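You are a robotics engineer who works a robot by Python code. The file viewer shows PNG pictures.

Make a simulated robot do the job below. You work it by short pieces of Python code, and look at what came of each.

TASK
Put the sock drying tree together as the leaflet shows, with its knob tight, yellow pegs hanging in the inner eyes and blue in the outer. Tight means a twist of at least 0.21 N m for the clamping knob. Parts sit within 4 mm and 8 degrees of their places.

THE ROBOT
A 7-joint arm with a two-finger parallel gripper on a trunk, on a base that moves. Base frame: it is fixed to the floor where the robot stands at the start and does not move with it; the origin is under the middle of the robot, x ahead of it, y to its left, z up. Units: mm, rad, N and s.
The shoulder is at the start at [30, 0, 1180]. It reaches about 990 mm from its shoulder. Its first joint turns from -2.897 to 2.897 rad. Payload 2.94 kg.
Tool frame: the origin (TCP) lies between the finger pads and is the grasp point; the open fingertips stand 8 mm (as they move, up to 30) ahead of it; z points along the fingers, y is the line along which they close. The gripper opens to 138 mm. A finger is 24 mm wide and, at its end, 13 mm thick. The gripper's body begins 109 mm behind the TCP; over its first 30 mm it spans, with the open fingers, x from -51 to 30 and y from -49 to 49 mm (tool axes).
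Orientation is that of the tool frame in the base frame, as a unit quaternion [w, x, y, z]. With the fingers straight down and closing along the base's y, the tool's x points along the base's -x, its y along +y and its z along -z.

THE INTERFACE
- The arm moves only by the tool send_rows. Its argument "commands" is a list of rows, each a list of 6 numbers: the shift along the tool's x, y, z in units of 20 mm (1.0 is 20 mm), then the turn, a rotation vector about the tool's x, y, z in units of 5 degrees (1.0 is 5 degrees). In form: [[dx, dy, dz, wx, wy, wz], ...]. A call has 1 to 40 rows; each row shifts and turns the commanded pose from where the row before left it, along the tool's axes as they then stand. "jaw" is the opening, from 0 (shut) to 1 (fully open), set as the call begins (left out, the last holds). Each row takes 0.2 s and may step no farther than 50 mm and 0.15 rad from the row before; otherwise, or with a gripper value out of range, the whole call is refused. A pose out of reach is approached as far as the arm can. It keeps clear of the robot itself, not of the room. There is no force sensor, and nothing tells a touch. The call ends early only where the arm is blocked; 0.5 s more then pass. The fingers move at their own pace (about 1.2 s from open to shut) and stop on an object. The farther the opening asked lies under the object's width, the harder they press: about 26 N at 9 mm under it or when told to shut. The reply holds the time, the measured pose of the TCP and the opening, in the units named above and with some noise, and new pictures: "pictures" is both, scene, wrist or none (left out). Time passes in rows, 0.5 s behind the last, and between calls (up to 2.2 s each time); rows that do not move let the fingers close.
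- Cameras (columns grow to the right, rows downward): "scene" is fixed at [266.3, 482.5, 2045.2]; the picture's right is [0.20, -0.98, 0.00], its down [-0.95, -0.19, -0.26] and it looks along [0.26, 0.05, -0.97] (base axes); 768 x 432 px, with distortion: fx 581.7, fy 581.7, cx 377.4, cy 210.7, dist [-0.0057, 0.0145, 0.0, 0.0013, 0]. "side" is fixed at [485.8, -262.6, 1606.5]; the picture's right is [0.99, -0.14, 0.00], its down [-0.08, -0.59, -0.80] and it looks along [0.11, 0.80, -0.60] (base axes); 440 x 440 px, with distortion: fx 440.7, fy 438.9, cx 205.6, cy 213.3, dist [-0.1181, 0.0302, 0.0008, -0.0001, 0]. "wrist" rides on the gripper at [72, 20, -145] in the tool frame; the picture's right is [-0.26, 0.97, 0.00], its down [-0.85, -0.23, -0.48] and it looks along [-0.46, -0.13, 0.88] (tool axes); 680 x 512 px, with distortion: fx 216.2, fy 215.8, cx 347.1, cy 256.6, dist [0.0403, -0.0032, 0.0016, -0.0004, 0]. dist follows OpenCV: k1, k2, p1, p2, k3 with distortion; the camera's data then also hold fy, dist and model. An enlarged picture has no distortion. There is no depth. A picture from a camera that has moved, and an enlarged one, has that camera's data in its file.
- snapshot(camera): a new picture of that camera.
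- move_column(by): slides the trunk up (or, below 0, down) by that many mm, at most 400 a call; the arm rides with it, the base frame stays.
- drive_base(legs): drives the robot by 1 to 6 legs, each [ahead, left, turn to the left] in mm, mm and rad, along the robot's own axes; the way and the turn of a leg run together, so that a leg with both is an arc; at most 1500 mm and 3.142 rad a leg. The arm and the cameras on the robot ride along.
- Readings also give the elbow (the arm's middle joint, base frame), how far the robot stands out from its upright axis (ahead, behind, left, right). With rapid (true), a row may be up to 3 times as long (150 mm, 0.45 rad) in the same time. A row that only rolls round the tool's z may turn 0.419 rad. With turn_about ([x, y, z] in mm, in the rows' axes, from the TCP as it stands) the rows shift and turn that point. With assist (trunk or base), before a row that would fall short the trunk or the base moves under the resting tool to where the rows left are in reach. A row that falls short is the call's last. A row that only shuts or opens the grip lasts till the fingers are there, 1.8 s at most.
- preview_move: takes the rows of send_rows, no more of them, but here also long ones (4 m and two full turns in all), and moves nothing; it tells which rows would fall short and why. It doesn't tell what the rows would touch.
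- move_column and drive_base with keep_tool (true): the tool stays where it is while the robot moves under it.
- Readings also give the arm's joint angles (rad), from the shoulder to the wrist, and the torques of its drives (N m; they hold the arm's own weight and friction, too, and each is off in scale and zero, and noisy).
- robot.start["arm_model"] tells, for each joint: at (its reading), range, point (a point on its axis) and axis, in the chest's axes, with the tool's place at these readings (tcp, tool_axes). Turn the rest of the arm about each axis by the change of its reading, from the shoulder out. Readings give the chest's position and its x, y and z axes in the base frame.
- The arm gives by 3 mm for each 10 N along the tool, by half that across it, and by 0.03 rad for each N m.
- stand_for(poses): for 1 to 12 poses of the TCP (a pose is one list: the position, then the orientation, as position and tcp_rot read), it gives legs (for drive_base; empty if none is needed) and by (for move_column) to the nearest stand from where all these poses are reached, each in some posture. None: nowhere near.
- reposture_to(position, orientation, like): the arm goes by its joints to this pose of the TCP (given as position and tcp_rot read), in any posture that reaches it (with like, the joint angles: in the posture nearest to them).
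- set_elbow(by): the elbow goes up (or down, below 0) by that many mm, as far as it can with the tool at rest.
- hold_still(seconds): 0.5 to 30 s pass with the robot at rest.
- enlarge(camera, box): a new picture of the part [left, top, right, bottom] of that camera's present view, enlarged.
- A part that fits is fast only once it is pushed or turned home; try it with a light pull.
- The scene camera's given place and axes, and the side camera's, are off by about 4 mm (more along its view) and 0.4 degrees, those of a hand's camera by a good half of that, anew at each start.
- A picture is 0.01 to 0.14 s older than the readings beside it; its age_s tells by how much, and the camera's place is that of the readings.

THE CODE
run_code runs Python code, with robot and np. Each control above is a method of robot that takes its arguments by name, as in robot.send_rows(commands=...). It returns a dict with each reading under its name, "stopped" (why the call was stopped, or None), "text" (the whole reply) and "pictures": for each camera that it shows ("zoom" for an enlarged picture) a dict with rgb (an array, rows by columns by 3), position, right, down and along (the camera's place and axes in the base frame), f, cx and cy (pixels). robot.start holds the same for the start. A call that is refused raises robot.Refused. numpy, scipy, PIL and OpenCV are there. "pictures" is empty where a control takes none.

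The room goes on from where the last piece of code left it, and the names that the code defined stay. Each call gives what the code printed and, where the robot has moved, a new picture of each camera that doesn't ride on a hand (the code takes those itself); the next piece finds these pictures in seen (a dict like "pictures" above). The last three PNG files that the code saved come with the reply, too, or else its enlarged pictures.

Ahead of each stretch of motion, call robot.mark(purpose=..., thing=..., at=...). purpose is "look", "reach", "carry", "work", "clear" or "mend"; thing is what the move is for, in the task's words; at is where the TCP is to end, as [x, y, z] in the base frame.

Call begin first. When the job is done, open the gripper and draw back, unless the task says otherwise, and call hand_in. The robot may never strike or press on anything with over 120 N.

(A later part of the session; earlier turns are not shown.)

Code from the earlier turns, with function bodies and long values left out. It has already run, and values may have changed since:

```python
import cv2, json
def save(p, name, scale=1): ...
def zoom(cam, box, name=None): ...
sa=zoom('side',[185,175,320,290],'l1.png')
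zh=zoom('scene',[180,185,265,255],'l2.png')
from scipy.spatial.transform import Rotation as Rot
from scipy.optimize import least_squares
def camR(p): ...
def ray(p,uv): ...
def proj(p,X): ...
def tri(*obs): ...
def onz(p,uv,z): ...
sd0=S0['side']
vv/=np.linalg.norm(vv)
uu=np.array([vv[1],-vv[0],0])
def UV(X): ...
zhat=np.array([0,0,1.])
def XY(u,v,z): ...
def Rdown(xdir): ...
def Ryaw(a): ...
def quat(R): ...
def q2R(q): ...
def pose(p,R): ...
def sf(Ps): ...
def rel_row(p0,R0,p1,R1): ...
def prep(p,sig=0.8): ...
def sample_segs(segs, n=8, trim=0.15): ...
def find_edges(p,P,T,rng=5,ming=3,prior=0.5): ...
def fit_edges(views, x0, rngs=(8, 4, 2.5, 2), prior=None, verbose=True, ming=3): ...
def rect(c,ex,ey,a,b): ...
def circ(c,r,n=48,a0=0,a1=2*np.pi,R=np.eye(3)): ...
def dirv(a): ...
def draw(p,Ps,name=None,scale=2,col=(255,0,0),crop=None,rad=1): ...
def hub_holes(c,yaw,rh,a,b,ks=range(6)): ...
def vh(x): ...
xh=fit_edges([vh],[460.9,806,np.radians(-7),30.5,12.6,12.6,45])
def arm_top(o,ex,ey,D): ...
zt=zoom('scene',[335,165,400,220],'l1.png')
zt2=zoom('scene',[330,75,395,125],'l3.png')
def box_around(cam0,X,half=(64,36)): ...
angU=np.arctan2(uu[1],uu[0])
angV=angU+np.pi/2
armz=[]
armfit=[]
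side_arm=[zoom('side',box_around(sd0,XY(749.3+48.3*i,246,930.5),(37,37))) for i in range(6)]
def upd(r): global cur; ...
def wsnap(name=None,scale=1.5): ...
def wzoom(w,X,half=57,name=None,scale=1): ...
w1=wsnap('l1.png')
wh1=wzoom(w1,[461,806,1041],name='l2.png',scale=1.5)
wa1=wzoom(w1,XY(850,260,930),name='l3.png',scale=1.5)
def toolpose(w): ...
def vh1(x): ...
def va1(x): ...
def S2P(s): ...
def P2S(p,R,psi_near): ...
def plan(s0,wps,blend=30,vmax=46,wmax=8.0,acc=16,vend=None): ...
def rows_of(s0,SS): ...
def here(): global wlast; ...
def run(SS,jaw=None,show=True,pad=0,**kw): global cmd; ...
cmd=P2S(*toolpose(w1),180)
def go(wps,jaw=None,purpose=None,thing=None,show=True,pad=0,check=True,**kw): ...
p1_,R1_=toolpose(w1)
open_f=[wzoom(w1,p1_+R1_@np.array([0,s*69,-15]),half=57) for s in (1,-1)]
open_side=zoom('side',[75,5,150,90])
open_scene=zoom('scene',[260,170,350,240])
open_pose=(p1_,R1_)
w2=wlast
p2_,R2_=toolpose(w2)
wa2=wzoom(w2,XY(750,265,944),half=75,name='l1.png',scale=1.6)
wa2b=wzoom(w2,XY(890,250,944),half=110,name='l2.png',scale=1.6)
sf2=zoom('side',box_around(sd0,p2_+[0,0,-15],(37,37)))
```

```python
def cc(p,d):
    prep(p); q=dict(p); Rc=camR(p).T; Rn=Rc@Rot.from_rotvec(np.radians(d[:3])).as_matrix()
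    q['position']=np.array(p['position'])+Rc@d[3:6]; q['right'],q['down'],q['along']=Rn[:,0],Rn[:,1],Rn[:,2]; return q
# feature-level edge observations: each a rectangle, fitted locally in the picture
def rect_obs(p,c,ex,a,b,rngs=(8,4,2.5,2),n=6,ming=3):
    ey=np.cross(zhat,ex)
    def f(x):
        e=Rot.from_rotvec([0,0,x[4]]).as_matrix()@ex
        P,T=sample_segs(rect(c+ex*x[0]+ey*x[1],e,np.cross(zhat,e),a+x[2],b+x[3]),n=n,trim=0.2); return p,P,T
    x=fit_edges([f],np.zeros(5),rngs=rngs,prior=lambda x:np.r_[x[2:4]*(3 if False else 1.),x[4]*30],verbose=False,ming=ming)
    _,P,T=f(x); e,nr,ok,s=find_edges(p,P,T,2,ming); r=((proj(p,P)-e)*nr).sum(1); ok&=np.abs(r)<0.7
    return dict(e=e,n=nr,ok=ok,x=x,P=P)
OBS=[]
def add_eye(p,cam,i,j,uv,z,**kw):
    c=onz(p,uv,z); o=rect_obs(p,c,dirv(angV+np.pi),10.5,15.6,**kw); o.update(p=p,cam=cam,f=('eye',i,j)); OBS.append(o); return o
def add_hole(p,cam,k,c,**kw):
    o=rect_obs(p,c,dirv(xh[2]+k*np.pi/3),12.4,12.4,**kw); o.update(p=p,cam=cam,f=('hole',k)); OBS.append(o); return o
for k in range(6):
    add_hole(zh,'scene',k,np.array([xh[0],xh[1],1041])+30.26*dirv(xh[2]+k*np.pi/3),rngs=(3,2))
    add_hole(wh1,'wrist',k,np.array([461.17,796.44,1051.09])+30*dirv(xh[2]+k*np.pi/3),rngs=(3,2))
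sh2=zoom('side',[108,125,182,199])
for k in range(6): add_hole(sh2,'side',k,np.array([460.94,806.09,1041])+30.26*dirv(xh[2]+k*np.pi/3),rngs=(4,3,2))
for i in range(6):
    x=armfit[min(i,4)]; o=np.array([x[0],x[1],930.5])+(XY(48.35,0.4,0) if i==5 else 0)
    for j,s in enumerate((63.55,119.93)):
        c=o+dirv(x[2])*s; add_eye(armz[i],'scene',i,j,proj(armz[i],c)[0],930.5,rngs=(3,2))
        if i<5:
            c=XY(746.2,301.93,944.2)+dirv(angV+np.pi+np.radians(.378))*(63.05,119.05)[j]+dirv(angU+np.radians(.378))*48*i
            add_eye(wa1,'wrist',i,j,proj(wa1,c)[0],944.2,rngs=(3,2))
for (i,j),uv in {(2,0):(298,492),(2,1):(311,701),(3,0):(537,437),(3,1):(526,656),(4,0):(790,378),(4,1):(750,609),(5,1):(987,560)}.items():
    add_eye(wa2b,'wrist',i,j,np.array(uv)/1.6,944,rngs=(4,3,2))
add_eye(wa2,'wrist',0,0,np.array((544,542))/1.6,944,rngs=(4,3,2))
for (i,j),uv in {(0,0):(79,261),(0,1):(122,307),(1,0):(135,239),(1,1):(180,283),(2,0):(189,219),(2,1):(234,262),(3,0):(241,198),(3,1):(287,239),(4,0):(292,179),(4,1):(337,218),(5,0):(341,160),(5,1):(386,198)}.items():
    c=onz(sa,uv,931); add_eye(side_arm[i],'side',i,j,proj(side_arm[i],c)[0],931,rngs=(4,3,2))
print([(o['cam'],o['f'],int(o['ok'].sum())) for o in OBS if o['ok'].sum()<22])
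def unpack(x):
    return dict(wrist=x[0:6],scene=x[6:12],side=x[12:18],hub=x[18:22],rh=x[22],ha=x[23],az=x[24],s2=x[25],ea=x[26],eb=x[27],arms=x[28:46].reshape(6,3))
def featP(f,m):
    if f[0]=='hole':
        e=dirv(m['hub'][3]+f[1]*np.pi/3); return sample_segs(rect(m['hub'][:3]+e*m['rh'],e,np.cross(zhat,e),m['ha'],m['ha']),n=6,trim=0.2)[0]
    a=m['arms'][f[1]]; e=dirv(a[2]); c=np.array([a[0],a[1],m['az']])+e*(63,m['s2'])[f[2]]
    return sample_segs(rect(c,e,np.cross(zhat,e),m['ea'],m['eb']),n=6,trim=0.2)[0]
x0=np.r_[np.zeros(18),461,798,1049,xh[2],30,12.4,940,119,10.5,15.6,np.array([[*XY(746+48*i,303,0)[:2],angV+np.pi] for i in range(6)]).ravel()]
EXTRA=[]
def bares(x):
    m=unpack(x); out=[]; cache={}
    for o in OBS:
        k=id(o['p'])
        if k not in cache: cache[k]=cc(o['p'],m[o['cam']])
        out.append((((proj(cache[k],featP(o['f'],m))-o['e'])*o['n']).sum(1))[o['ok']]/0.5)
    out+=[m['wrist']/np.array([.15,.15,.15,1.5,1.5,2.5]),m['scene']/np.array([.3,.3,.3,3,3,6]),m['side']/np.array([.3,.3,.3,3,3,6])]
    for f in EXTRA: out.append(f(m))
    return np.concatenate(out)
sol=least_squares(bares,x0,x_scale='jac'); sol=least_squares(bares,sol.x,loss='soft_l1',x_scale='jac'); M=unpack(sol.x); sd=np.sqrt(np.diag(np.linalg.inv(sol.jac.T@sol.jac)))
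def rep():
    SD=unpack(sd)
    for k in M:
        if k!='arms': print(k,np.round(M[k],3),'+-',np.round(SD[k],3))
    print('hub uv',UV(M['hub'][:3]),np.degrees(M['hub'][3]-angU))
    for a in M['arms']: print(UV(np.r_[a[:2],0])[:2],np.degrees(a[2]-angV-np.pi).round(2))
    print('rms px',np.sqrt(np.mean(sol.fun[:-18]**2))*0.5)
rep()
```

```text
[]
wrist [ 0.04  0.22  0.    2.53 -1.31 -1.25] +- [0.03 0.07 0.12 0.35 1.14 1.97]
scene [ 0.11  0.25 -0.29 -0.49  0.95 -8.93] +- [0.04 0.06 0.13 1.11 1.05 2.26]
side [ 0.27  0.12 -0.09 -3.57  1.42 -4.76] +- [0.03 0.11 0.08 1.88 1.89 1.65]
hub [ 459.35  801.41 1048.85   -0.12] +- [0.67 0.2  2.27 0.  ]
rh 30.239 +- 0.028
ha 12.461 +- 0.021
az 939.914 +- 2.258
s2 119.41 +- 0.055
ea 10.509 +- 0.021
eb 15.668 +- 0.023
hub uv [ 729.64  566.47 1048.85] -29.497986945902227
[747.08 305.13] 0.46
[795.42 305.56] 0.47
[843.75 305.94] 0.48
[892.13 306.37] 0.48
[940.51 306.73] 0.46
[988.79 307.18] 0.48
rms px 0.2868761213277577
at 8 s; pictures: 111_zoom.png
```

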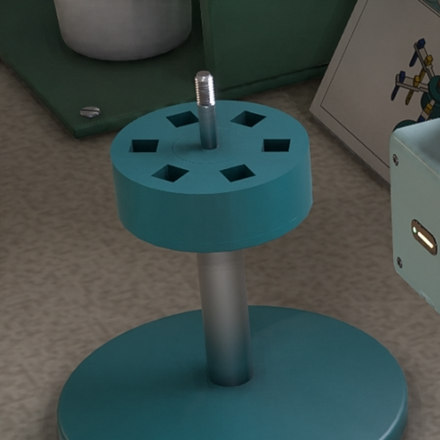

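```python
def W(p): return cc(p,M['wrist'])
def SC(p): return cc(p,M['scene'])
def SD(p): return cc(p,M['side'])
wf2=wzoom(w2,p2_+R2_@np.array([0,0,12]),half=57); 
im=cv2.resize(wf2['rgb'],None,fx=2.2,fy=2.2,interpolation=cv2.INTER_CUBIC); im=(255*(im/255.)**0.6).astype(np.uint8); save(im,'l1.png')
def intool(X,pose=(p2_,R2_)): return pose[1].T@(X-pose[0])
X,e=tri((W(wa2),np.array((553,236))/1.6),(SD(sf2),np.array((541,494))/2.2)); print('+y finger +x tip',intool(X),e)
X,e=tri((W(wa2),np.array((375,468))/1.6),(SD(sf2),np.array((466,612))/2.2)); print('-y finger -x tip',intool(X),e)
def onplane(p,uv,pt,n):
    o,d=ray(p,uv); return o+d*((pt-o)@n)/(d@n)
for uv in [(541,494),(611,564),(547,349),(612,415)]:
    print(uv,intool(onplane(SD(sf2),np.array(uv)/2.2,p2_+R2_[:,1]*13.9,R2_[:,1])))
for uv in [(318,297),(375,468),(277,421),(347,608)]:
    print(uv,intool(onplane(W(wa2),np.array(uv)/1.6,p2_-R2_[:,1]*13.9,R2_[:,1])))
save(open_f[0],'l2.png',1.6); save(open_f[1],'l3.png',1.6)
```

```text
+y finger +x tip [12.25 16.73 28.76] [0.14 0.14]
-y finger -x tip [-11.45 -12.2   28.96] [0.11 0.11]
(541, 494) [ 7.07 13.9  24.32]
(611, 564) [-18.07  13.9   23.75]
(547, 349) [ 4.97 13.9  -9.47]
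(612, 415) [-17.91  13.9   -9.25]
(318, 297) [  8.89 -13.9   38.21]
(375, 468) [-15.9 -13.9  38. ]
(277, 421) [ 11.45 -13.9   -2.39]
(347, 608) [-12.34 -13.9   -1.52]
at 8 s; pictures: l1.png, l2.png, l3.png
```

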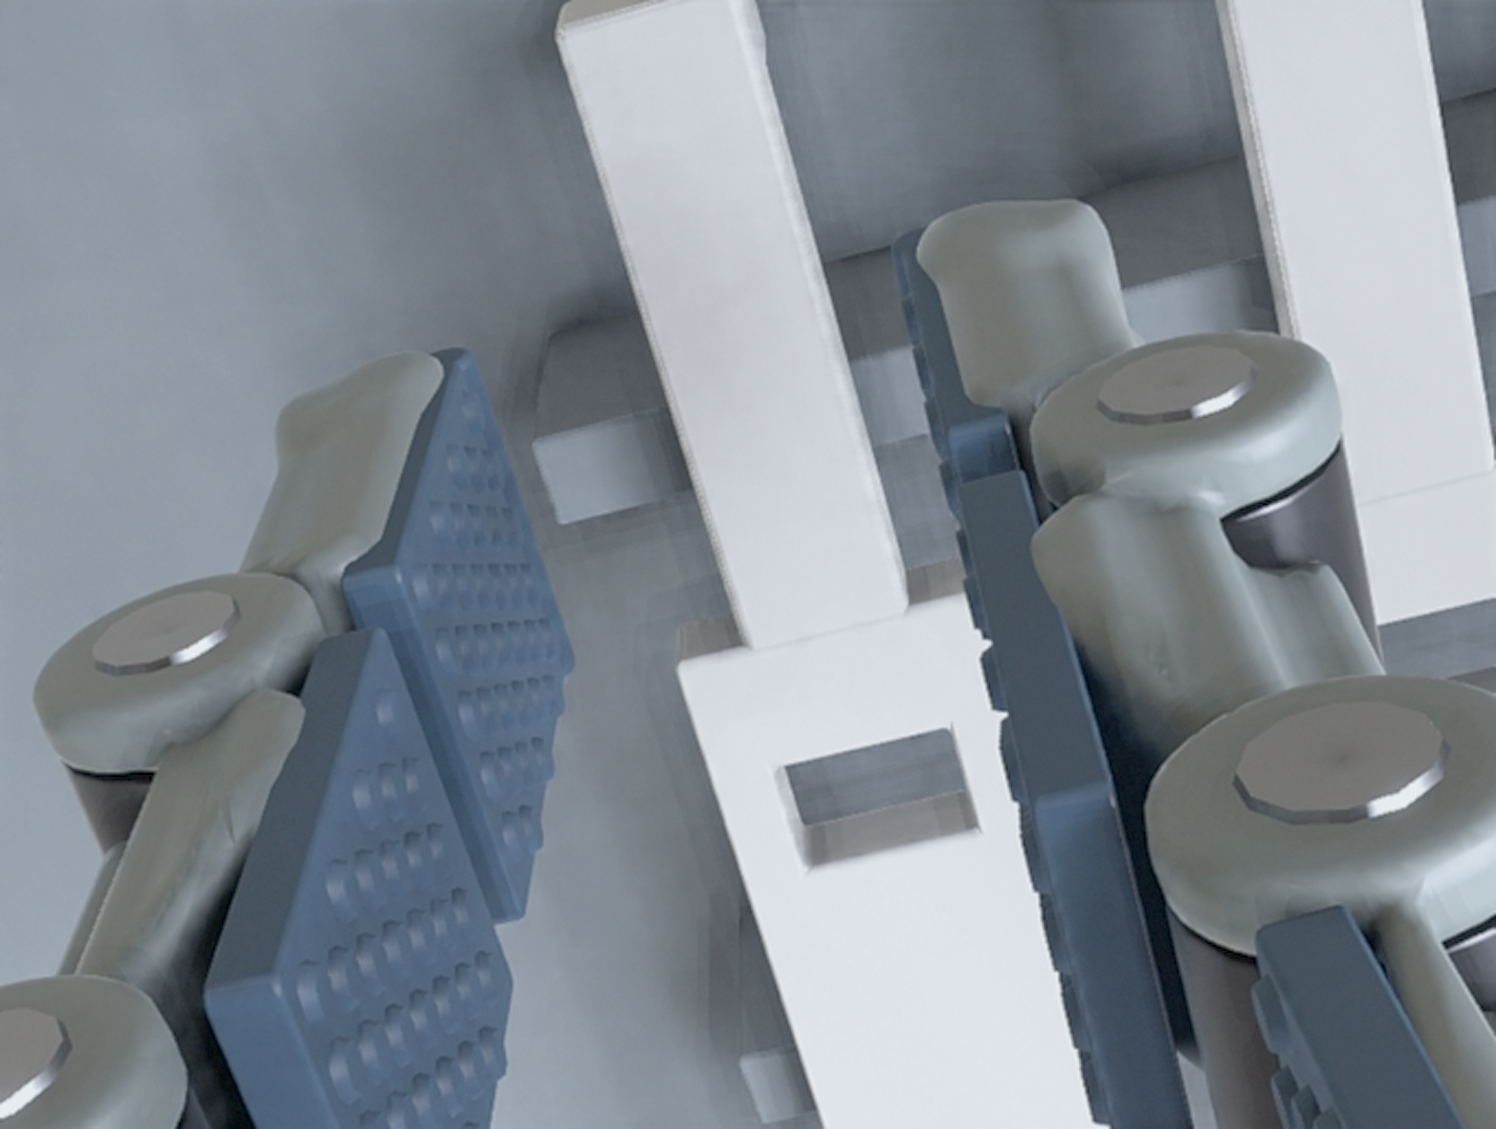

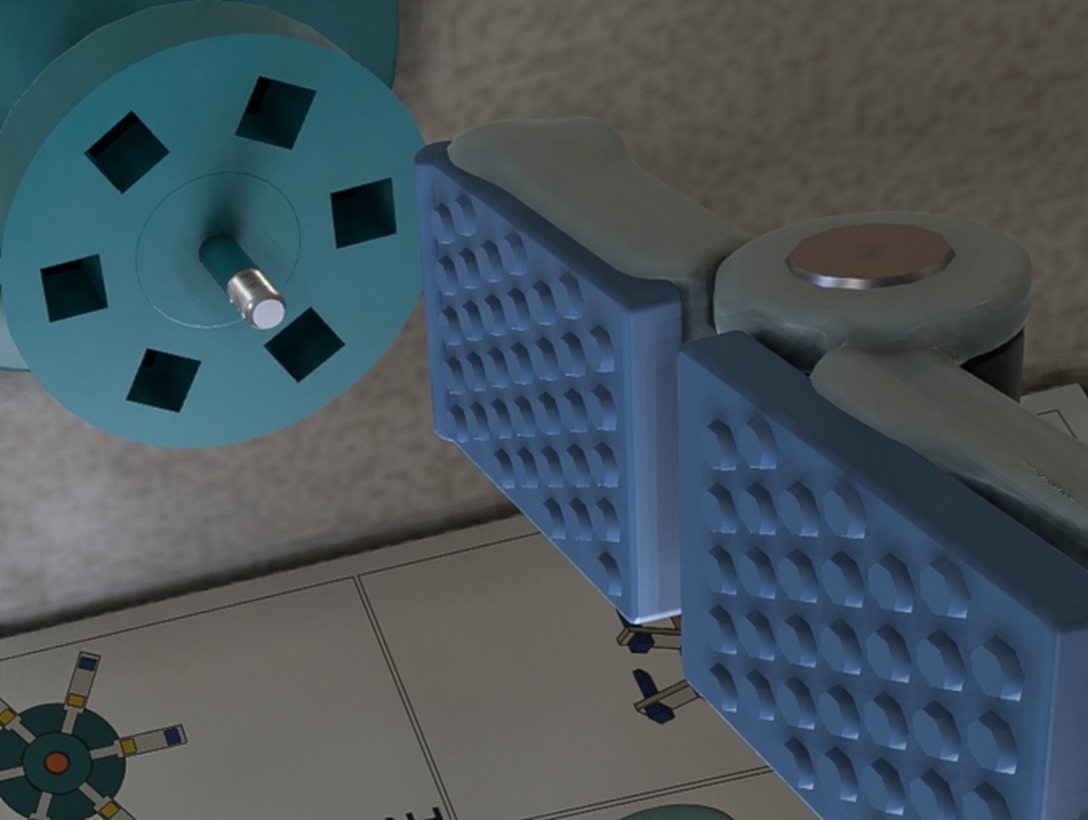

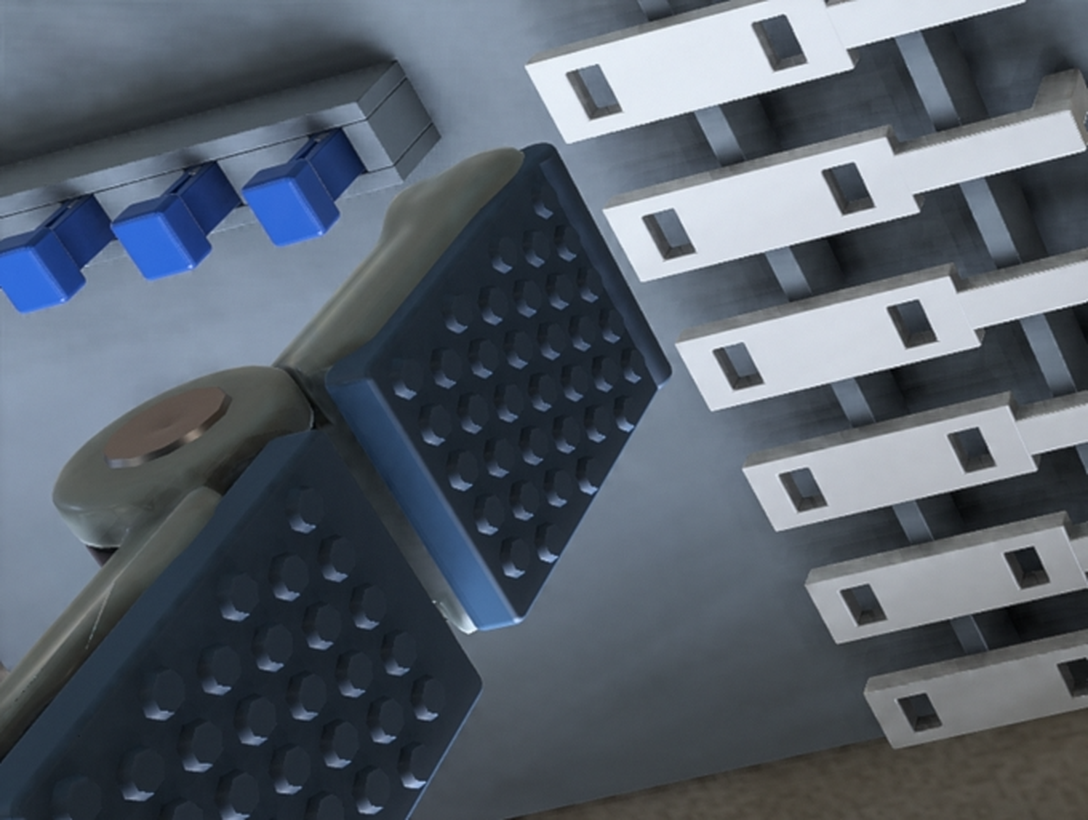

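```python
for lab,Wf in (('BA',W),('nominal',lambda p:p)):
    print(lab)
    for p,uv in [(open_f[0],(416,152)),(open_f[0],(435,437)),(open_f[1],(555,145)),(open_f[1],(671,378))]:
        print(intool(onplane(Wf(p),np.array(uv)/1.6,p1_+R1_[:,2]*7.3,R1_[:,2]),open_pose))
    for uv in [(553,236),(318,297),(375,468)]:
        print('  ',intool(onplane(Wf(wa2),np.array(uv)/1.6,p2_+R2_[:,2]*29,R2_[:,2])))
save(open_side,'l1.png',2)
cn=lambda ps,pose:np.array([pose[0]+pose[1]@np.array(q) for q in ps])
draw(SD(open_side),cn([[x,y,7.5] for x in (-12,12) for y in (-69.5,69.5)],open_pose),'l1.png',scale=2,rad=2)
draw(SC(open_scene),cn([[x,y,7.5] for x in (-12,12) for y in (-69.5,69.5)],open_pose),'l2.png',scale=2,rad=2)
```

```text
BA
[12.53 72.24  7.3 ]
[-11.95  71.98   7.3 ]
[ 12.57 -67.44   7.3 ]
[-11.68 -68.04   7.3 ]
   [12.23 16.6  29.  ]
   [ 12.12 -12.07  29.  ]
   [-11.53 -12.11  29.  ]
nominal
[11.71 68.5   7.3 ]
[-12.67  68.19   7.3 ]
[ 11.8  -70.87   7.3 ]
[-12.42 -71.51   7.3 ]
   [11.41 13.01 29.  ]
   [ 11.32 -15.6   29.  ]
   [-12.28 -15.68  29.  ]
at 8 s; pictures: l1.png, l2.png
```

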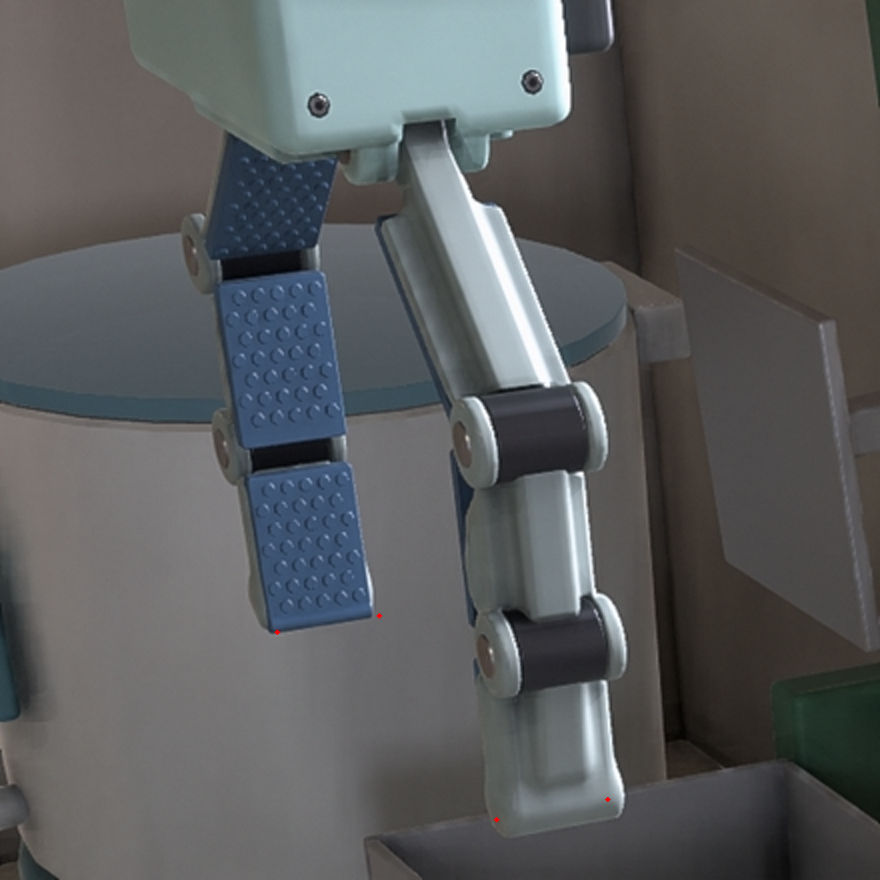

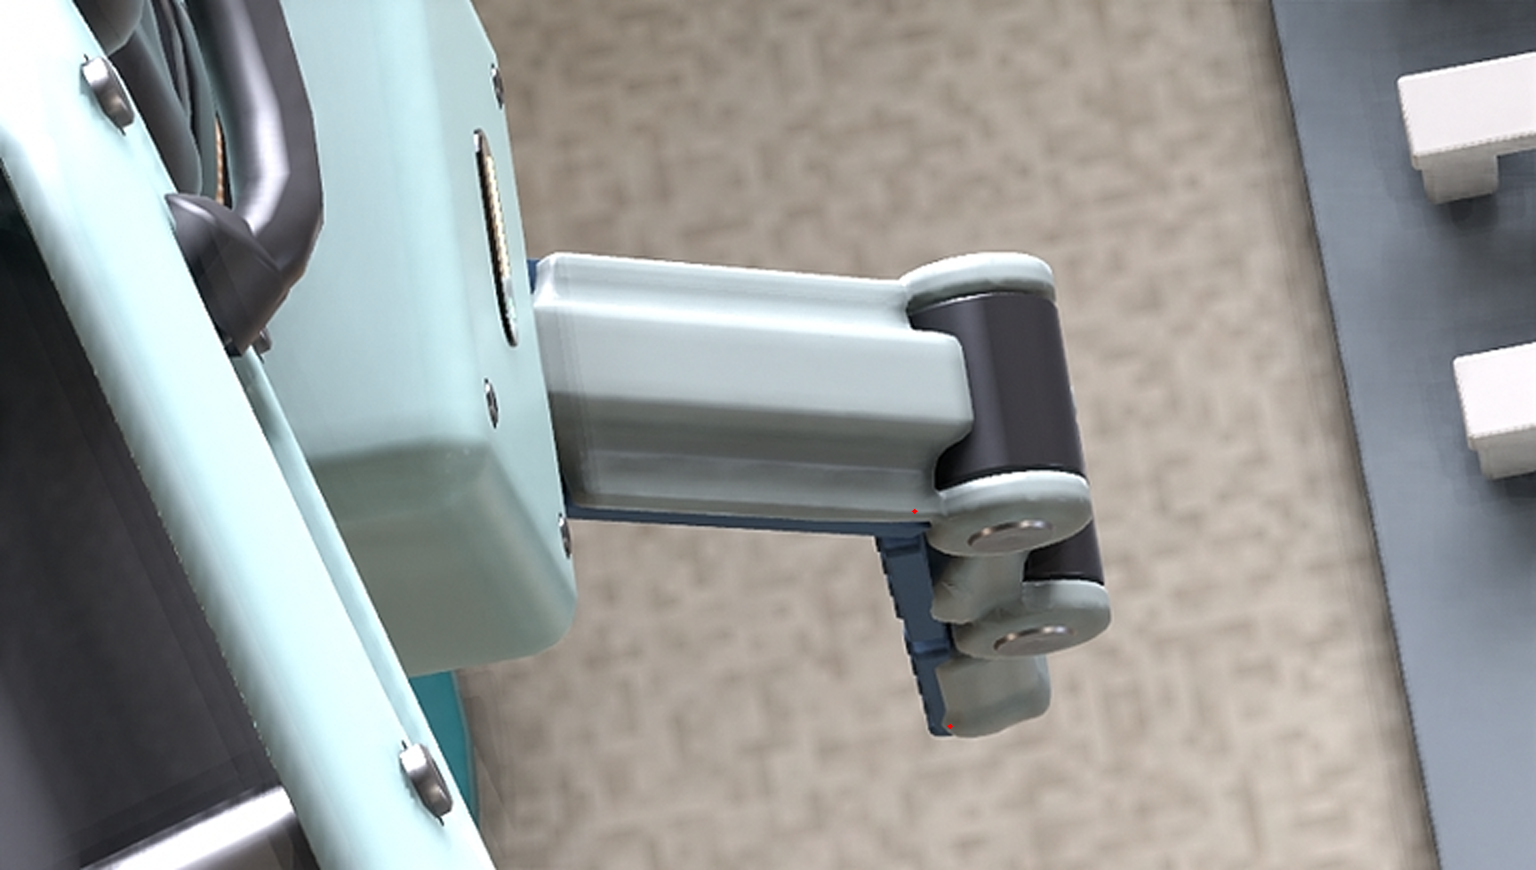

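```python
def fingers(m):
    out=[]
    Pq=[intool(onplane(cc(p,m['wrist']),np.array(uv)/1.6,p1_+R1_[:,2]*7.3,R1_[:,2]),open_pose) for p,uv in [(open_f[0],(416,152)),(open_f[0],(435,437)),(open_f[1],(555,145)),(open_f[1],(671,378))]]
    Pq=np.array(Pq); out+=[Pq[:,0].mean()/0.1,Pq[:,1].mean()/0.1,((Pq[0,1]+Pq[1,1]-Pq[2,1]-Pq[3,1])/2-139.3)/0.6,(Pq[0,0]+Pq[1,0]-Pq[2,0]-Pq[3,0])/2/0.25]
    a=intool(tri((cc(wa2,m['wrist']),np.array((553,236))/1.6),(cc(sf2,m['side']),np.array((541,494))/2.2))[0])
    b=intool(tri((cc(wa2,m['wrist']),np.array((375,468))/1.6),(cc(sf2,m['side']),np.array((466,612))/2.2))[0])
    out+=[((a[2]+b[2])/2-29.2)/0.4]
    return np.array(out)
EXTRA=[fingers]
sol=least_squares(bares,sol.x,loss='soft_l1',x_scale='jac'); M=unpack(sol.x); sd=np.sqrt(np.diag(np.linalg.inv(sol.jac.T@sol.jac))); rep(); print(fingers(M))
k=0
for o in OBS:
    n=o['ok'].sum(); r=sol.fun[k:k+n]*0.5; k+=n; o['rms']=np.sqrt(np.mean(r**2))
for cam in ('scene','side','wrist'): print(cam,[round(o['rms'],2) for o in OBS if o['cam']==cam])
```

```text
wrist [ 0.09  0.19  0.07  2.37 -0.81 -1.  ] +- [0.03 0.04 0.09 0.27 0.15 0.53]
scene [ 0.07  0.24 -0.21 -0.14  0.28 -8.27] +- [0.04 0.06 0.09 1.08 0.83 0.83]
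side [ 0.3   0.19 -0.04 -4.95  2.04 -3.74] +- [0.03 0.08 0.06 1.45 0.81 0.98]
hub [ 459.74  801.11 1048.9    -0.13] +- [0.44 0.2  0.58 0.  ]
rh 30.223 +- 0.027
ha 12.453 +- 0.021
az 940.096 +- 0.526
s2 119.352 +- 0.053
ea 10.497 +- 0.02
eb 15.65 +- 0.023
hub uv [ 729.89  566.05 1048.9 ] -29.583773463716337
[746.83 304.95] 0.37
[795.12 305.31] 0.38
[843.39 305.63] 0.39
[891.73 306.  ] 0.38
[940.06 306.3 ] 0.36
[988.27 306.69] 0.38
rms px 0.2873432992420733
[ 0.35 18.56  0.83 -1.43 -1.25]
scene [np.float64(0.14), np.float64(0.11), np.float64(0.14), np.float64(0.14), np.float64(0.14), np.float64(0.13), np.float64(0.17), np.float64(0.15), np.float64(0.13), np.float64(0.16), np.float64(0.12), np.float64(0.17), np.float64(0.11), np.float64(0.2), np.float64(0.08), np.float64(0.09), np.float64(0.17), np.float64(0.28)]
side [np.float64(0.59), np.float64(0.16), np.float64(0.15), np.float64(0.32), np.float64(0.09), np.float64(0.1), np.float64(0.15), np.float64(0.07), np.float64(0.13), np.float64(0.21), np.float64(0.22), np.float64(0.19), np.float64(0.15), np.float64(0.18), np.float64(0.07), np.float64(0.12), np.float64(0.11), np.float64(0.15)]
wrist [np.float64(0.1), np.float64(0.18), np.float64(0.09), np.float64(0.06), np.float64(0.11), np.float64(0.09), np.float64(0.07), np.float64(0.09), np.float64(0.09), np.float64(0.11), np.float64(0.09), np.float64(0.11), np.float64(0.1), np.float64(0.12), np.float64(0.15), np.float64(0.14), np.float64(0.13), np.float64(0.18), np.float64(0.12), np.float64(0.17), np.float64(0.07), np.float64(0.16), np.float64(0.27), np.float64(1.86)]
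at 8 s; pictures: none, as the robot has not moved
```

```python
o=[o for o in OBS if o['p'] is wa2][0]
im=draw(W(wa2),featP(o['f'],M),scale=6,crop=(285,295,395,380),rad=2); save(im,'l1.png')
print(o['x'],o['ok'])
OBS=[q for q in OBS if q is not o and q['rms']<0.5]
for ex in ([],[fingers]):
    EXTRA=ex
    sol=least_squares(bares,sol.x,x_scale='jac'); M=unpack(sol.x); sd=np.sqrt(np.diag(np.linalg.inv(sol.jac.T@sol.jac))); rep(); print(fingers(M),'cost',sol.cost)
```

```text
[ 0.16  0.21 -0.23 -1.31  0.  ] [ True  True  True  True  True  True  True  True  True  True  True  True  True  True  True  True  True False  True  True  True  True  True  True]
wrist [ 0.01  0.21  0.01  2.72 -1.58 -1.12] +- [0.03 0.06 0.09 0.33 0.87 1.52]
scene [ 0.17  0.31 -0.29 -1.88  2.19 -8.61] +- [0.04 0.06 0.1  1.13 0.98 1.79]
side [ 0.24  0.1  -0.07 -3.22  0.87 -5.52] +- [0.03 0.09 0.07 1.52 1.53 1.44]
hub [ 459.27  801.49 1048.94   -0.12] +- [0.53 0.2  1.78 0.  ]
rh 30.216 +- 0.029
ha 12.456 +- 0.021
az 939.708 +- 1.766
s2 119.432 +- 0.061
ea 10.514 +- 0.02
eb 15.683 +- 0.023
hub uv [ 729.59  566.58 1048.94] -29.500930726578805
[747.2  305.28] 0.47
[795.56 305.67] 0.48
[843.92 306.01] 0.48
[892.31 306.42] 0.48
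[940.7  306.77] 0.47
[989.02 307.19] 0.47
rms px 0.13775605787180983
[ 5.2  24.07  0.6  -0.6  -0.56] cost 60.272107539007784
wrist [ 0.22  0.29  0.12  0.75 -0.12 -0.21] +- [0.02 0.03 0.06 0.14 0.12 0.33]
scene [-0.01  0.11 -0.15  2.35 -0.58 -4.13] +- [0.04 0.05 0.06 1.03 0.78 0.59]
side [ 0.39  0.23  0.01 -6.83  3.19  1.68] +- [0.03 0.06 0.04 1.02 0.64 0.76]
hub [ 459.49  799.9  1049.61   -0.13] +- [0.28 0.13 0.4  0.  ]
rh 30.112 +- 0.024
ha 12.412 +- 0.019
az 941.173 +- 0.319
s2 119.038 +- 0.038
ea 10.439 +- 0.018
eb 15.576 +- 0.02
hub uv [ 729.19  565.02 1049.61] -29.629649091643792
[745.66 305.62] 0.3
[793.71 305.97] 0.3
[841.69 306.3 ] 0.32
[889.77 306.64] 0.3
[937.88 306.92] 0.26
[985.8  307.27] 0.31
rms px 0.1902199238478131
[ 0.26  5.73 -0.06 -2.05 -3.63] cost 131.30176157878705
at 8 s; pictures: l1.png
```

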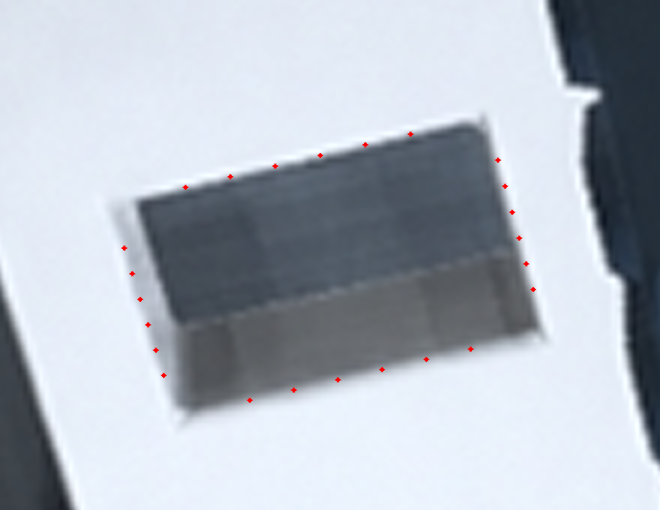

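```python
def stopcorr(p,d):
    prep(p); pt,Rt=toolpose(p); dR=Rot.from_rotvec(np.radians(d[:3])).as_matrix(); q=dict(p)
    q['position']=pt+d[3:]+dR@(np.array(p['position'])-pt)
    for k in ('right','down','along'): q[k]=dR@np.array(p[k])
    return q
def bares2(x):
    m=unpack(x); d1=x[46:52]; out=[]; cache={}
    for o in OBS:
        k=id(o['p'])
        if k not in cache: cache[k]=cc(stopcorr(o['p'],d1) if (o['p'] is wh1 or o['p'] is wa1) else o['p'],m[o['cam']])
        out.append((((proj(cache[k],featP(o['f'],m))-o['e'])*o['n']).sum(1))[o['ok']]/0.5)
    out+=[m['wrist']/np.array([.15,.15,.15,1.5,1.5,2.5]),m['scene']/np.array([.3,.3,.3,3,3,6]),m['side']/np.array([.3,.3,.3,3,3,6]),fingers(m),d1/np.array([.15,.15,.15,1,1,1])]
    return np.concatenate(out)
sol=least_squares(bares2,np.r_[sol.x[:46],np.zeros(6)],x_scale='jac'); M=unpack(sol.x); sd=np.sqrt(np.diag(np.linalg.inv(sol.jac.T@sol.jac))); rep(); print(fingers(M),'cost',sol.cost,'stop',sol.x[46:],sd[46:])
# arm 3 and 4 in wa2b: side face and tenon
a=M['arms'][3]; o=np.r_[a[:2],M['az']]; ex=dirv(a[2]); ey=np.cross(zhat,ex)
def inarm(X,o=o,ex=ex): return np.array([(X-o)@ex,(X-o)@np.cross(zhat,ex),X[2]-o[2]])
wt=wzoom(w2,o-[0,0,12],half=57); save(wt,'l1.png',2)
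```

```text
wrist [-0.01  0.16 -0.01  0.74 -0.72 -0.06] +- [0.06 0.06 0.06 0.2  0.19 0.5 ]
scene [ 0.15  0.3  -0.33 -0.56  3.66 -3.96] +- [0.06 0.07 0.07 1.36 1.15 2.17]
side [ 0.25  0.06 -0.1  -4.22  2.15 -1.84] +- [0.04 0.07 0.05 1.2  0.77 2.12]
hub [ 457.75  798.73 1048.68   -0.12] +- [0.43 0.56 0.42 0.  ]
rh 30.075 +- 0.064
ha 12.398 +- 0.031
az 939.963 +- 0.382
s2 119.17 +- 0.114
ea 10.465 +- 0.027
eb 15.606 +- 0.036
hub uv [ 727.14  564.6  1048.68] -29.45561604552588
[744.83 304.85] 0.51
[792.96 305.28] 0.52
[841.1  305.66] 0.51
[889.27 306.11] 0.51
[937.41 306.5 ] 0.5
[985.48 306.96] 0.5
rms px 0.13998098065410633
[ 0.11  0.34 -0.11 -0.41 -0.58] cost 61.43794337814568 stop [ 0.05  0.06  0.06 -2.3  -0.17 -1.63] [0.06 0.07 0.03 0.5  0.48 0.67]
at 8 s; pictures: l1.png
```

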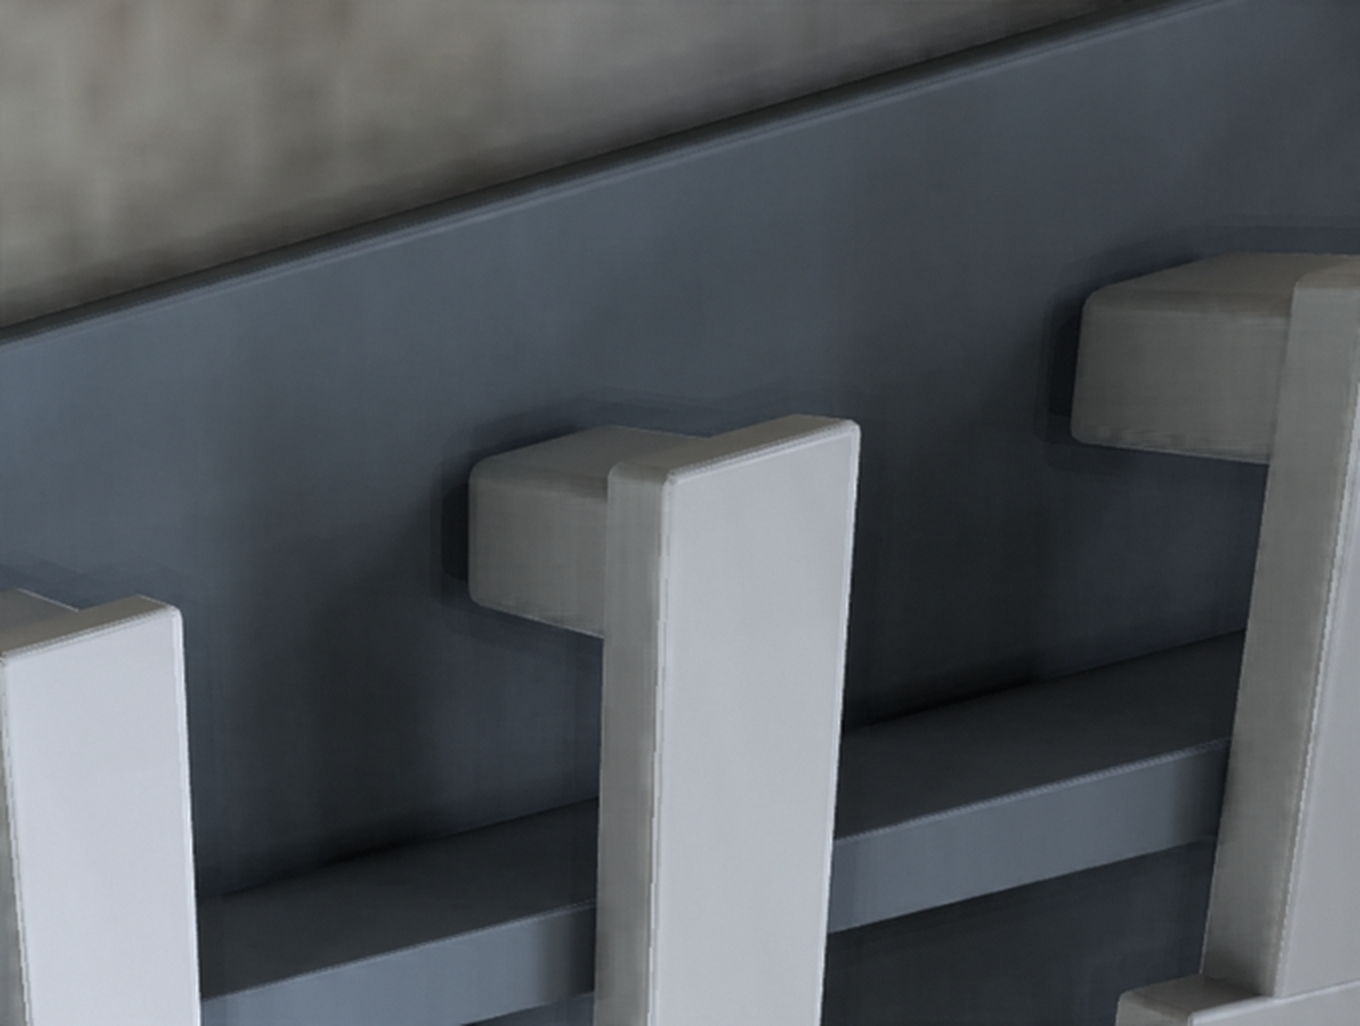

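```python
def ray_hits(o,P,box,shrink=0.25,margin=0.6):
    c,R,h=box[:3]; h=np.array(h)-shrink; ol=R.T@(o-c); D=(P-o)@R; Ln=np.linalg.norm(D,axis=1); D=D/Ln[:,None]
    with np.errstate(divide='ignore',invalid='ignore'):
        t1=(-h-ol)/D; t2=(h-ol)/D
    tn=np.minimum(t1,t2).max(1); tf=np.maximum(t1,t2).min(1)
    return (tn<tf)&(tn<Ln+margin)&(tf>0)
def sil_samples(o,boxes,occ=(),step=2.0,crease=(),minang=0.0):
    out=[]
    for bi,(c,R,h,rho) in enumerate(boxes):
        h=np.array(h); ol=R.T@(o-c)
        for ax in range(3):
            a1,a2=(ax+1)%3,(ax+2)%3
            for s1 in (-1,1):
                for s2 in (-1,1):
                    f1=s1*ol[a1]>h[a1]; f2=s2*ol[a2]>h[a2]
                    if f1==f2 and not (f1 and bi in crease): continue
                    n=max(int(2*h[ax]/step),2); tr=min(1.2/h[ax],0.5)
                    for t in np.linspace(-1+tr,1-tr,n):
                        m=np.zeros(3); m[ax]=t; m[a1]=s1; m[a2]=s2; T=np.eye(3)[ax]
                        d=m*(h-rho)-ol; nn=np.cross(T,d); nn/=np.linalg.norm(nn); oo=m.copy(); oo[ax]=0
                        if f1 and f2: nn=oo/np.sqrt(2)
                        elif nn@oo<0: nn=-nn
                        out.append((bi,m,nn,T))
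    S=dict(b=np.array([q[0] for q in out]),m=np.array([q[1] for q in out]),n=np.array([q[2] for q in out]),T=np.array([q[3] for q in out]))
    P,T=sil_points(S,boxes); ok=np.ones(len(P),bool)
    for bi,b in enumerate(boxes): ok&=~(ray_hits(o,P,b,shrink=-0.3,margin=1e3)&(S['b']!=bi))   # keep true outline only
    for b in occ: ok&=~ray_hits(o,P,b,shrink=-0.6)
    return {k:v[ok] for k,v in S.items()}
def sil_points(S,boxes):
    P=np.zeros((len(S['b']),3)); T=P.copy()
    for bi,(c,R,h,rho) in enumerate(boxes):
        k=S['b']==bi; P[k]=c+(S['m'][k]*(np.array(h)-rho)+rho*S['n'][k])@R.T; T[k]=S['T'][k]@R.T
    return P,T
def arm_boxes(o,R,D):
    s0,s1,s2,wn,ww,th,tx,ty,tl,ts=D[:10]
    q=lambda *a:o+R@np.array(a,float)
    return [(q((s0+s1+2)/2,0,-th/2),R,[(s1+2-s0)/2,wn/2,th/2],0.6),(q((s1+s2)/2,0,-th/2),R,[(s2-s1)/2,ww/2,th/2],0.6),(q(ts,0,-(th+tl+2)/2),R,[tx/2,ty/2,(th+tl-2)/2],1.0)]
def Rz(a): return Rot.from_rotvec([0,0,a]).as_matrix()
def finger_boxes(pt,Rt,op):
    B=[]
    for s in (1,-1):
        B.append((pt+Rt@np.array([0,s*(op/2+6.5),12]),Rt,[13.2,6.8,18]))
        B.append((pt+Rt@np.array([0,s*(op/2+13),-9]),Rt,[17,10,10]))
        B.append((pt+Rt@np.array([0,s*(op/2+8),-27]),Rt,[13.5,8.5,20]))
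        B.append((pt+Rt@np.array([0,s*(op/2+14),-48]),Rt,[18,11,11]))
        B.append((pt+Rt@np.array([0,s*(op/4+22),-80]),Rt,[14,10+abs(op-30)/4,30]))
    B.append((pt+Rt@np.array([-10,0,-130]),Rt,[41,49,21]))
    return B
def fit_sil(views,model,x0,rngs=(8,4,2.5,2),prior=None,verbose=True,step=2.0,ming=3,crease=(),ret=False):
    # views: list of (cam, occluders); model(x)-> list of box groups
    x=np.array(x0,float)
    for rng in rngs:
        G=model(x); obs=[]
        for p,occ in views:
            for gi,bx in enumerate(G):
                oth=[b for gj,g in enumerate(G) if gj!=gi for b in g]
                S=sil_samples(np.array(p['position']),bx,list(occ)+oth,step,crease)
                if len(S['b'])==0: continue
                P,T=sil_points(S,bx); e,n,ok,s=find_edges(p,P,T,rng,ming)
                if ok.any(): obs.append((p,gi,{k:v[ok] for k,v in S.items()},e[ok],n[ok]))
        def res(x):
            G=model(x); out=[((proj(p,sil_points(S,G[gi])[0])-e)*n).sum(1) for p,gi,S,e,n in obs]
            if prior is not None: out.append(prior(x))
            return np.concatenate(out)
        s=least_squares(res,x,loss='cauchy' if rng<3 else 'soft_l1',f_scale=0.5,x_scale='jac'); x=s.x
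    r=res(x)
    if verbose: print('n',len(r),'med|r| %.2f'%np.median(np.abs(r)),'frac<0.6: %.2f'%np.mean(np.abs(r)<0.6))
    return (x,obs,s) if ret else x
def sil_draw(p,G,occ=(),step=1.5,crease=(),**kw):
    Ps=[sil_points(sil_samples(np.array(p['position']),bx,occ,step,crease),bx)[0] for bx in G]
    return draw(p,Ps,**kw)
occ2=finger_boxes(p2_,R2_,28)
def mdl(x): return [arm_boxes(np.r_[M['arms'][i][:2],M['az']],Rz(M['arms'][i][2]),x) for i in range(6)]
D1=[-7,46,134,14,26,8,11.8,11.8,24,0]
views=[(W(wt),occ2),(W(wa2),occ2),(W(wa2b),occ2),(SD(sf2),occ2),(SC(zt),[]),(SC(zt2),[])]
DD=fit_sil(views,mdl,D1,rngs=(6,4,2.5,2),step=3); print(DD)
sil_draw(W(wt),mdl(DD),occ2,name='l1.png',scale=2)
sil_draw(W(wa2),mdl(DD),occ2,name='l2.png',scale=2)
```

```text
n 1256 med|r| 0.19 frac<0.6: 0.91
[ -7.09  46.09 134.41  13.93  26.24   7.72  11.73  12.03  22.92   0.95]
at 8 s; pictures: l1.png, l2.png
```

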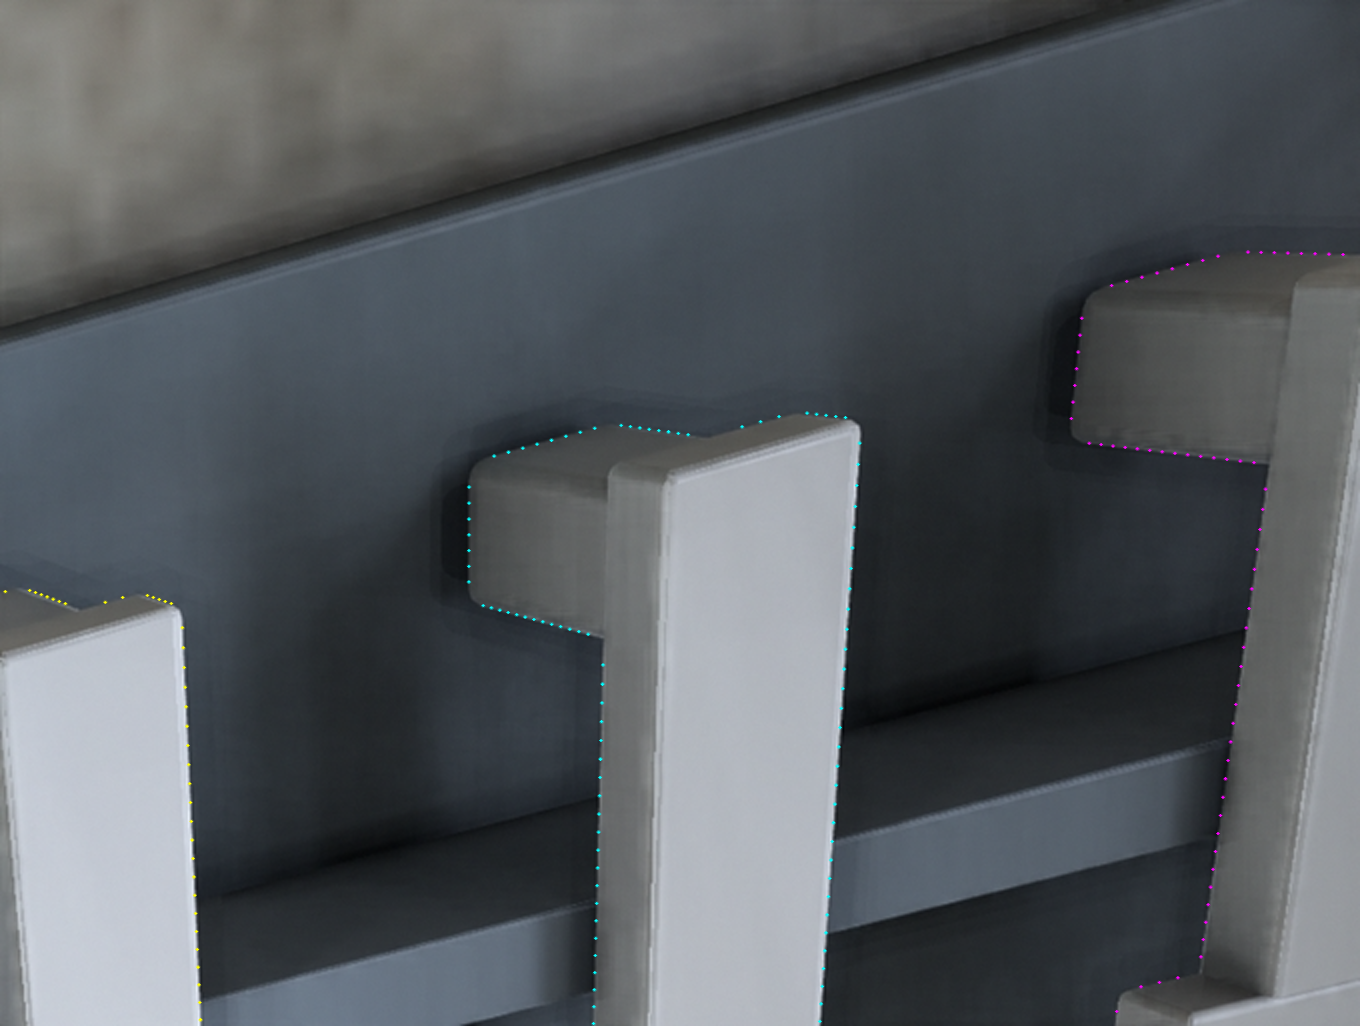

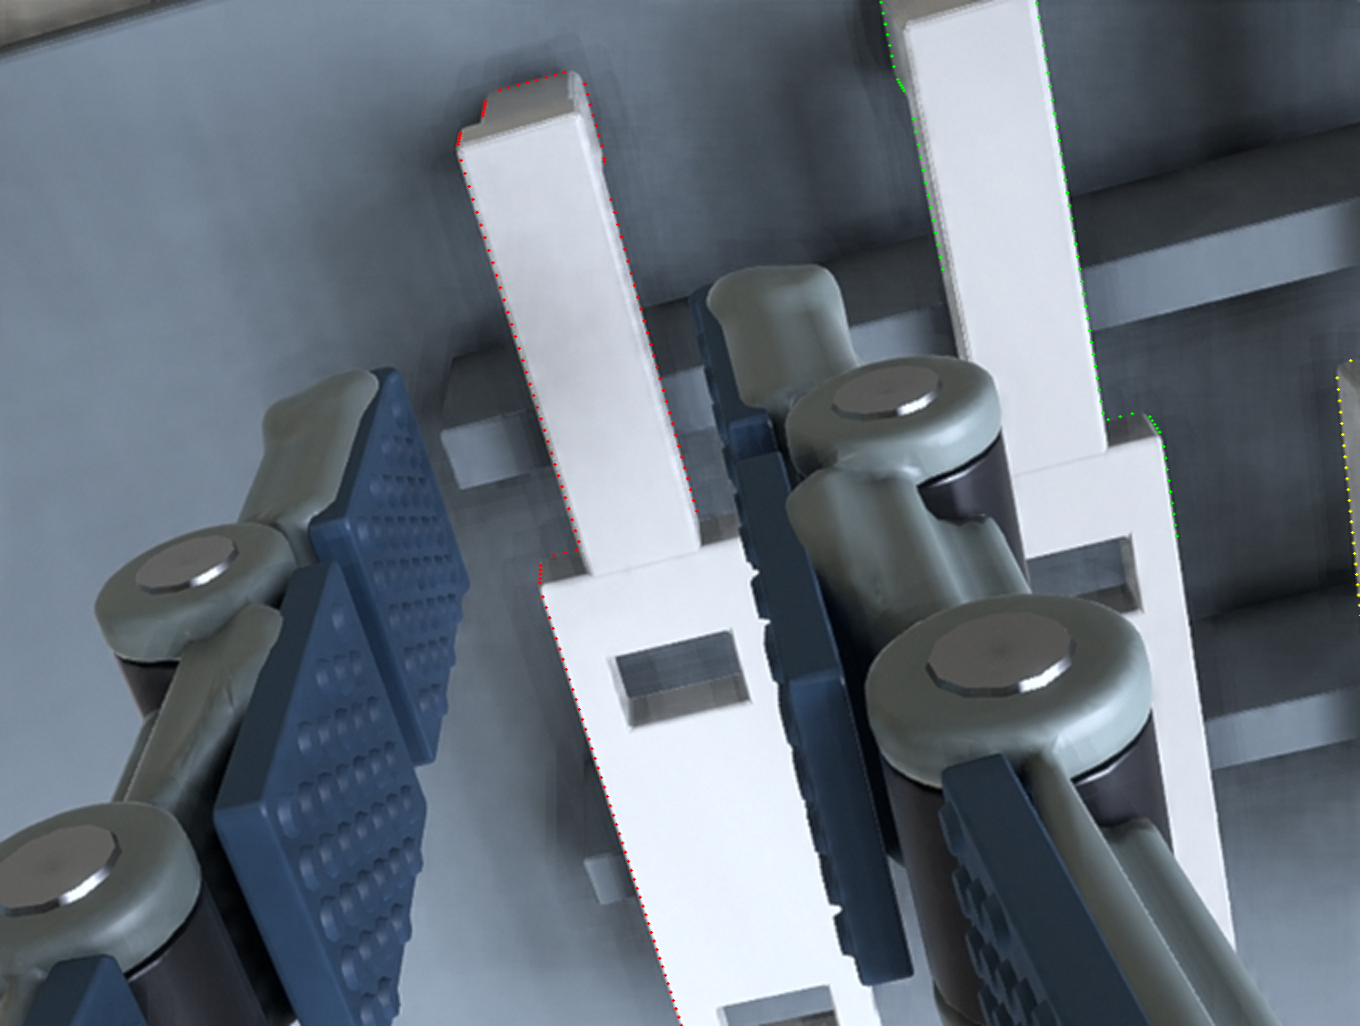

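```python
DA=np.array([-8.04,45.14,133.46,13.93,26.24,7.75,11.8,11.9,22.92,0]); EYE=(62.05,118.2)
ARMS=[np.r_[UV(np.r_[a[:2],M['az']]+0.95*dirv(a[2])),np.degrees(a[2]-angU)-180] for a in M['arms']]  # tenon u,v,top z, psi of tool x
print(np.array(ARMS))
meas=here(); err=meas-cmd
def goto(wps,**kw):
    global err,meas
    meas=go([np.array(w,float)-err for w in wps],**kw); err=meas-cmd; return meas
def duv(a): return np.array([np.cos(np.radians(a)),np.sin(np.radians(a))])
a=ARMS[0]; g=np.r_[a[:2]-12*duv(a[3]),a[2]-6.0+29.8,a[3],0,0]; print(g)
goto([g],purpose='reach',thing='first arm of the drying tree',acc=10,vend=5)
def look_arm(o,yaw,op,half=70,name=None,free6=False,ctr=20,rngs=(10,5,2.5,2)):
    pt,Rt=toolpose(wlast); z=W(wzoom(wlast,o+dirv(yaw)*ctr,half=half)); occ=finger_boxes(pt,Rt,op)
    def md(x): return [arm_boxes(x[:3],Rz(x[3])@Rot.from_rotvec([x[4],x[5],0]).as_matrix(),DA)]
    x0=np.r_[o,yaw,0,0]
    pr=lambda x:np.r_[(x[2]-x0[2])/2,x[4:]*(5 if free6 else 3000)]
    x=fit_sil([(z,occ)],md,x0,rngs=rngs,prior=pr,step=1.5)
    if name: sil_draw(z,md(x),occ,name=name,scale=2)
    return x
x=look_arm(XY(*a[:3]),np.radians(a[3]+180)+angU,28,name='l1.png'); print(UV(x[:3]),np.degrees(x[3]-angU)-180)
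print('in tool',intool(x[:3],toolpose(wlast)))
save(zoom('side',box_around(sd0,XY(*a[:3]),(30,30))),'l2.png',2)
```

```text
[[744.84 303.9  939.96  90.51]
 [792.97 304.33 939.96  90.52]
 [841.11 304.71 939.96  90.51]
 [889.28 305.16 939.96  90.51]
 [937.42 305.55 939.96  90.5 ]
 [985.49 306.01 939.96  90.5 ]]
[744.95 291.9  963.76  90.51   0.     0.  ]
rows 4 t 9.6 at [745.05 292.32 964.51  90.58   0.07  -0.22] err [-0.6  -0.36 -1.78 -0.03 -0.15 -0.33] open 27.5 
  q [-0.15  0.71 -0.32  1.76  0.31  0.72  1.22] tau [  0.5  -18.74  -2.24  -5.49   0.01  -0.07  -0.01] chest z 1228.8
n 119 med|r| 0.22 frac<0.6: 0.94
[744.86 304.25 941.09] 90.46031306870816
in tool [12.02 -0.09 23.37]
at 10 s; pictures: scene, side, l1.png, l2.png
```

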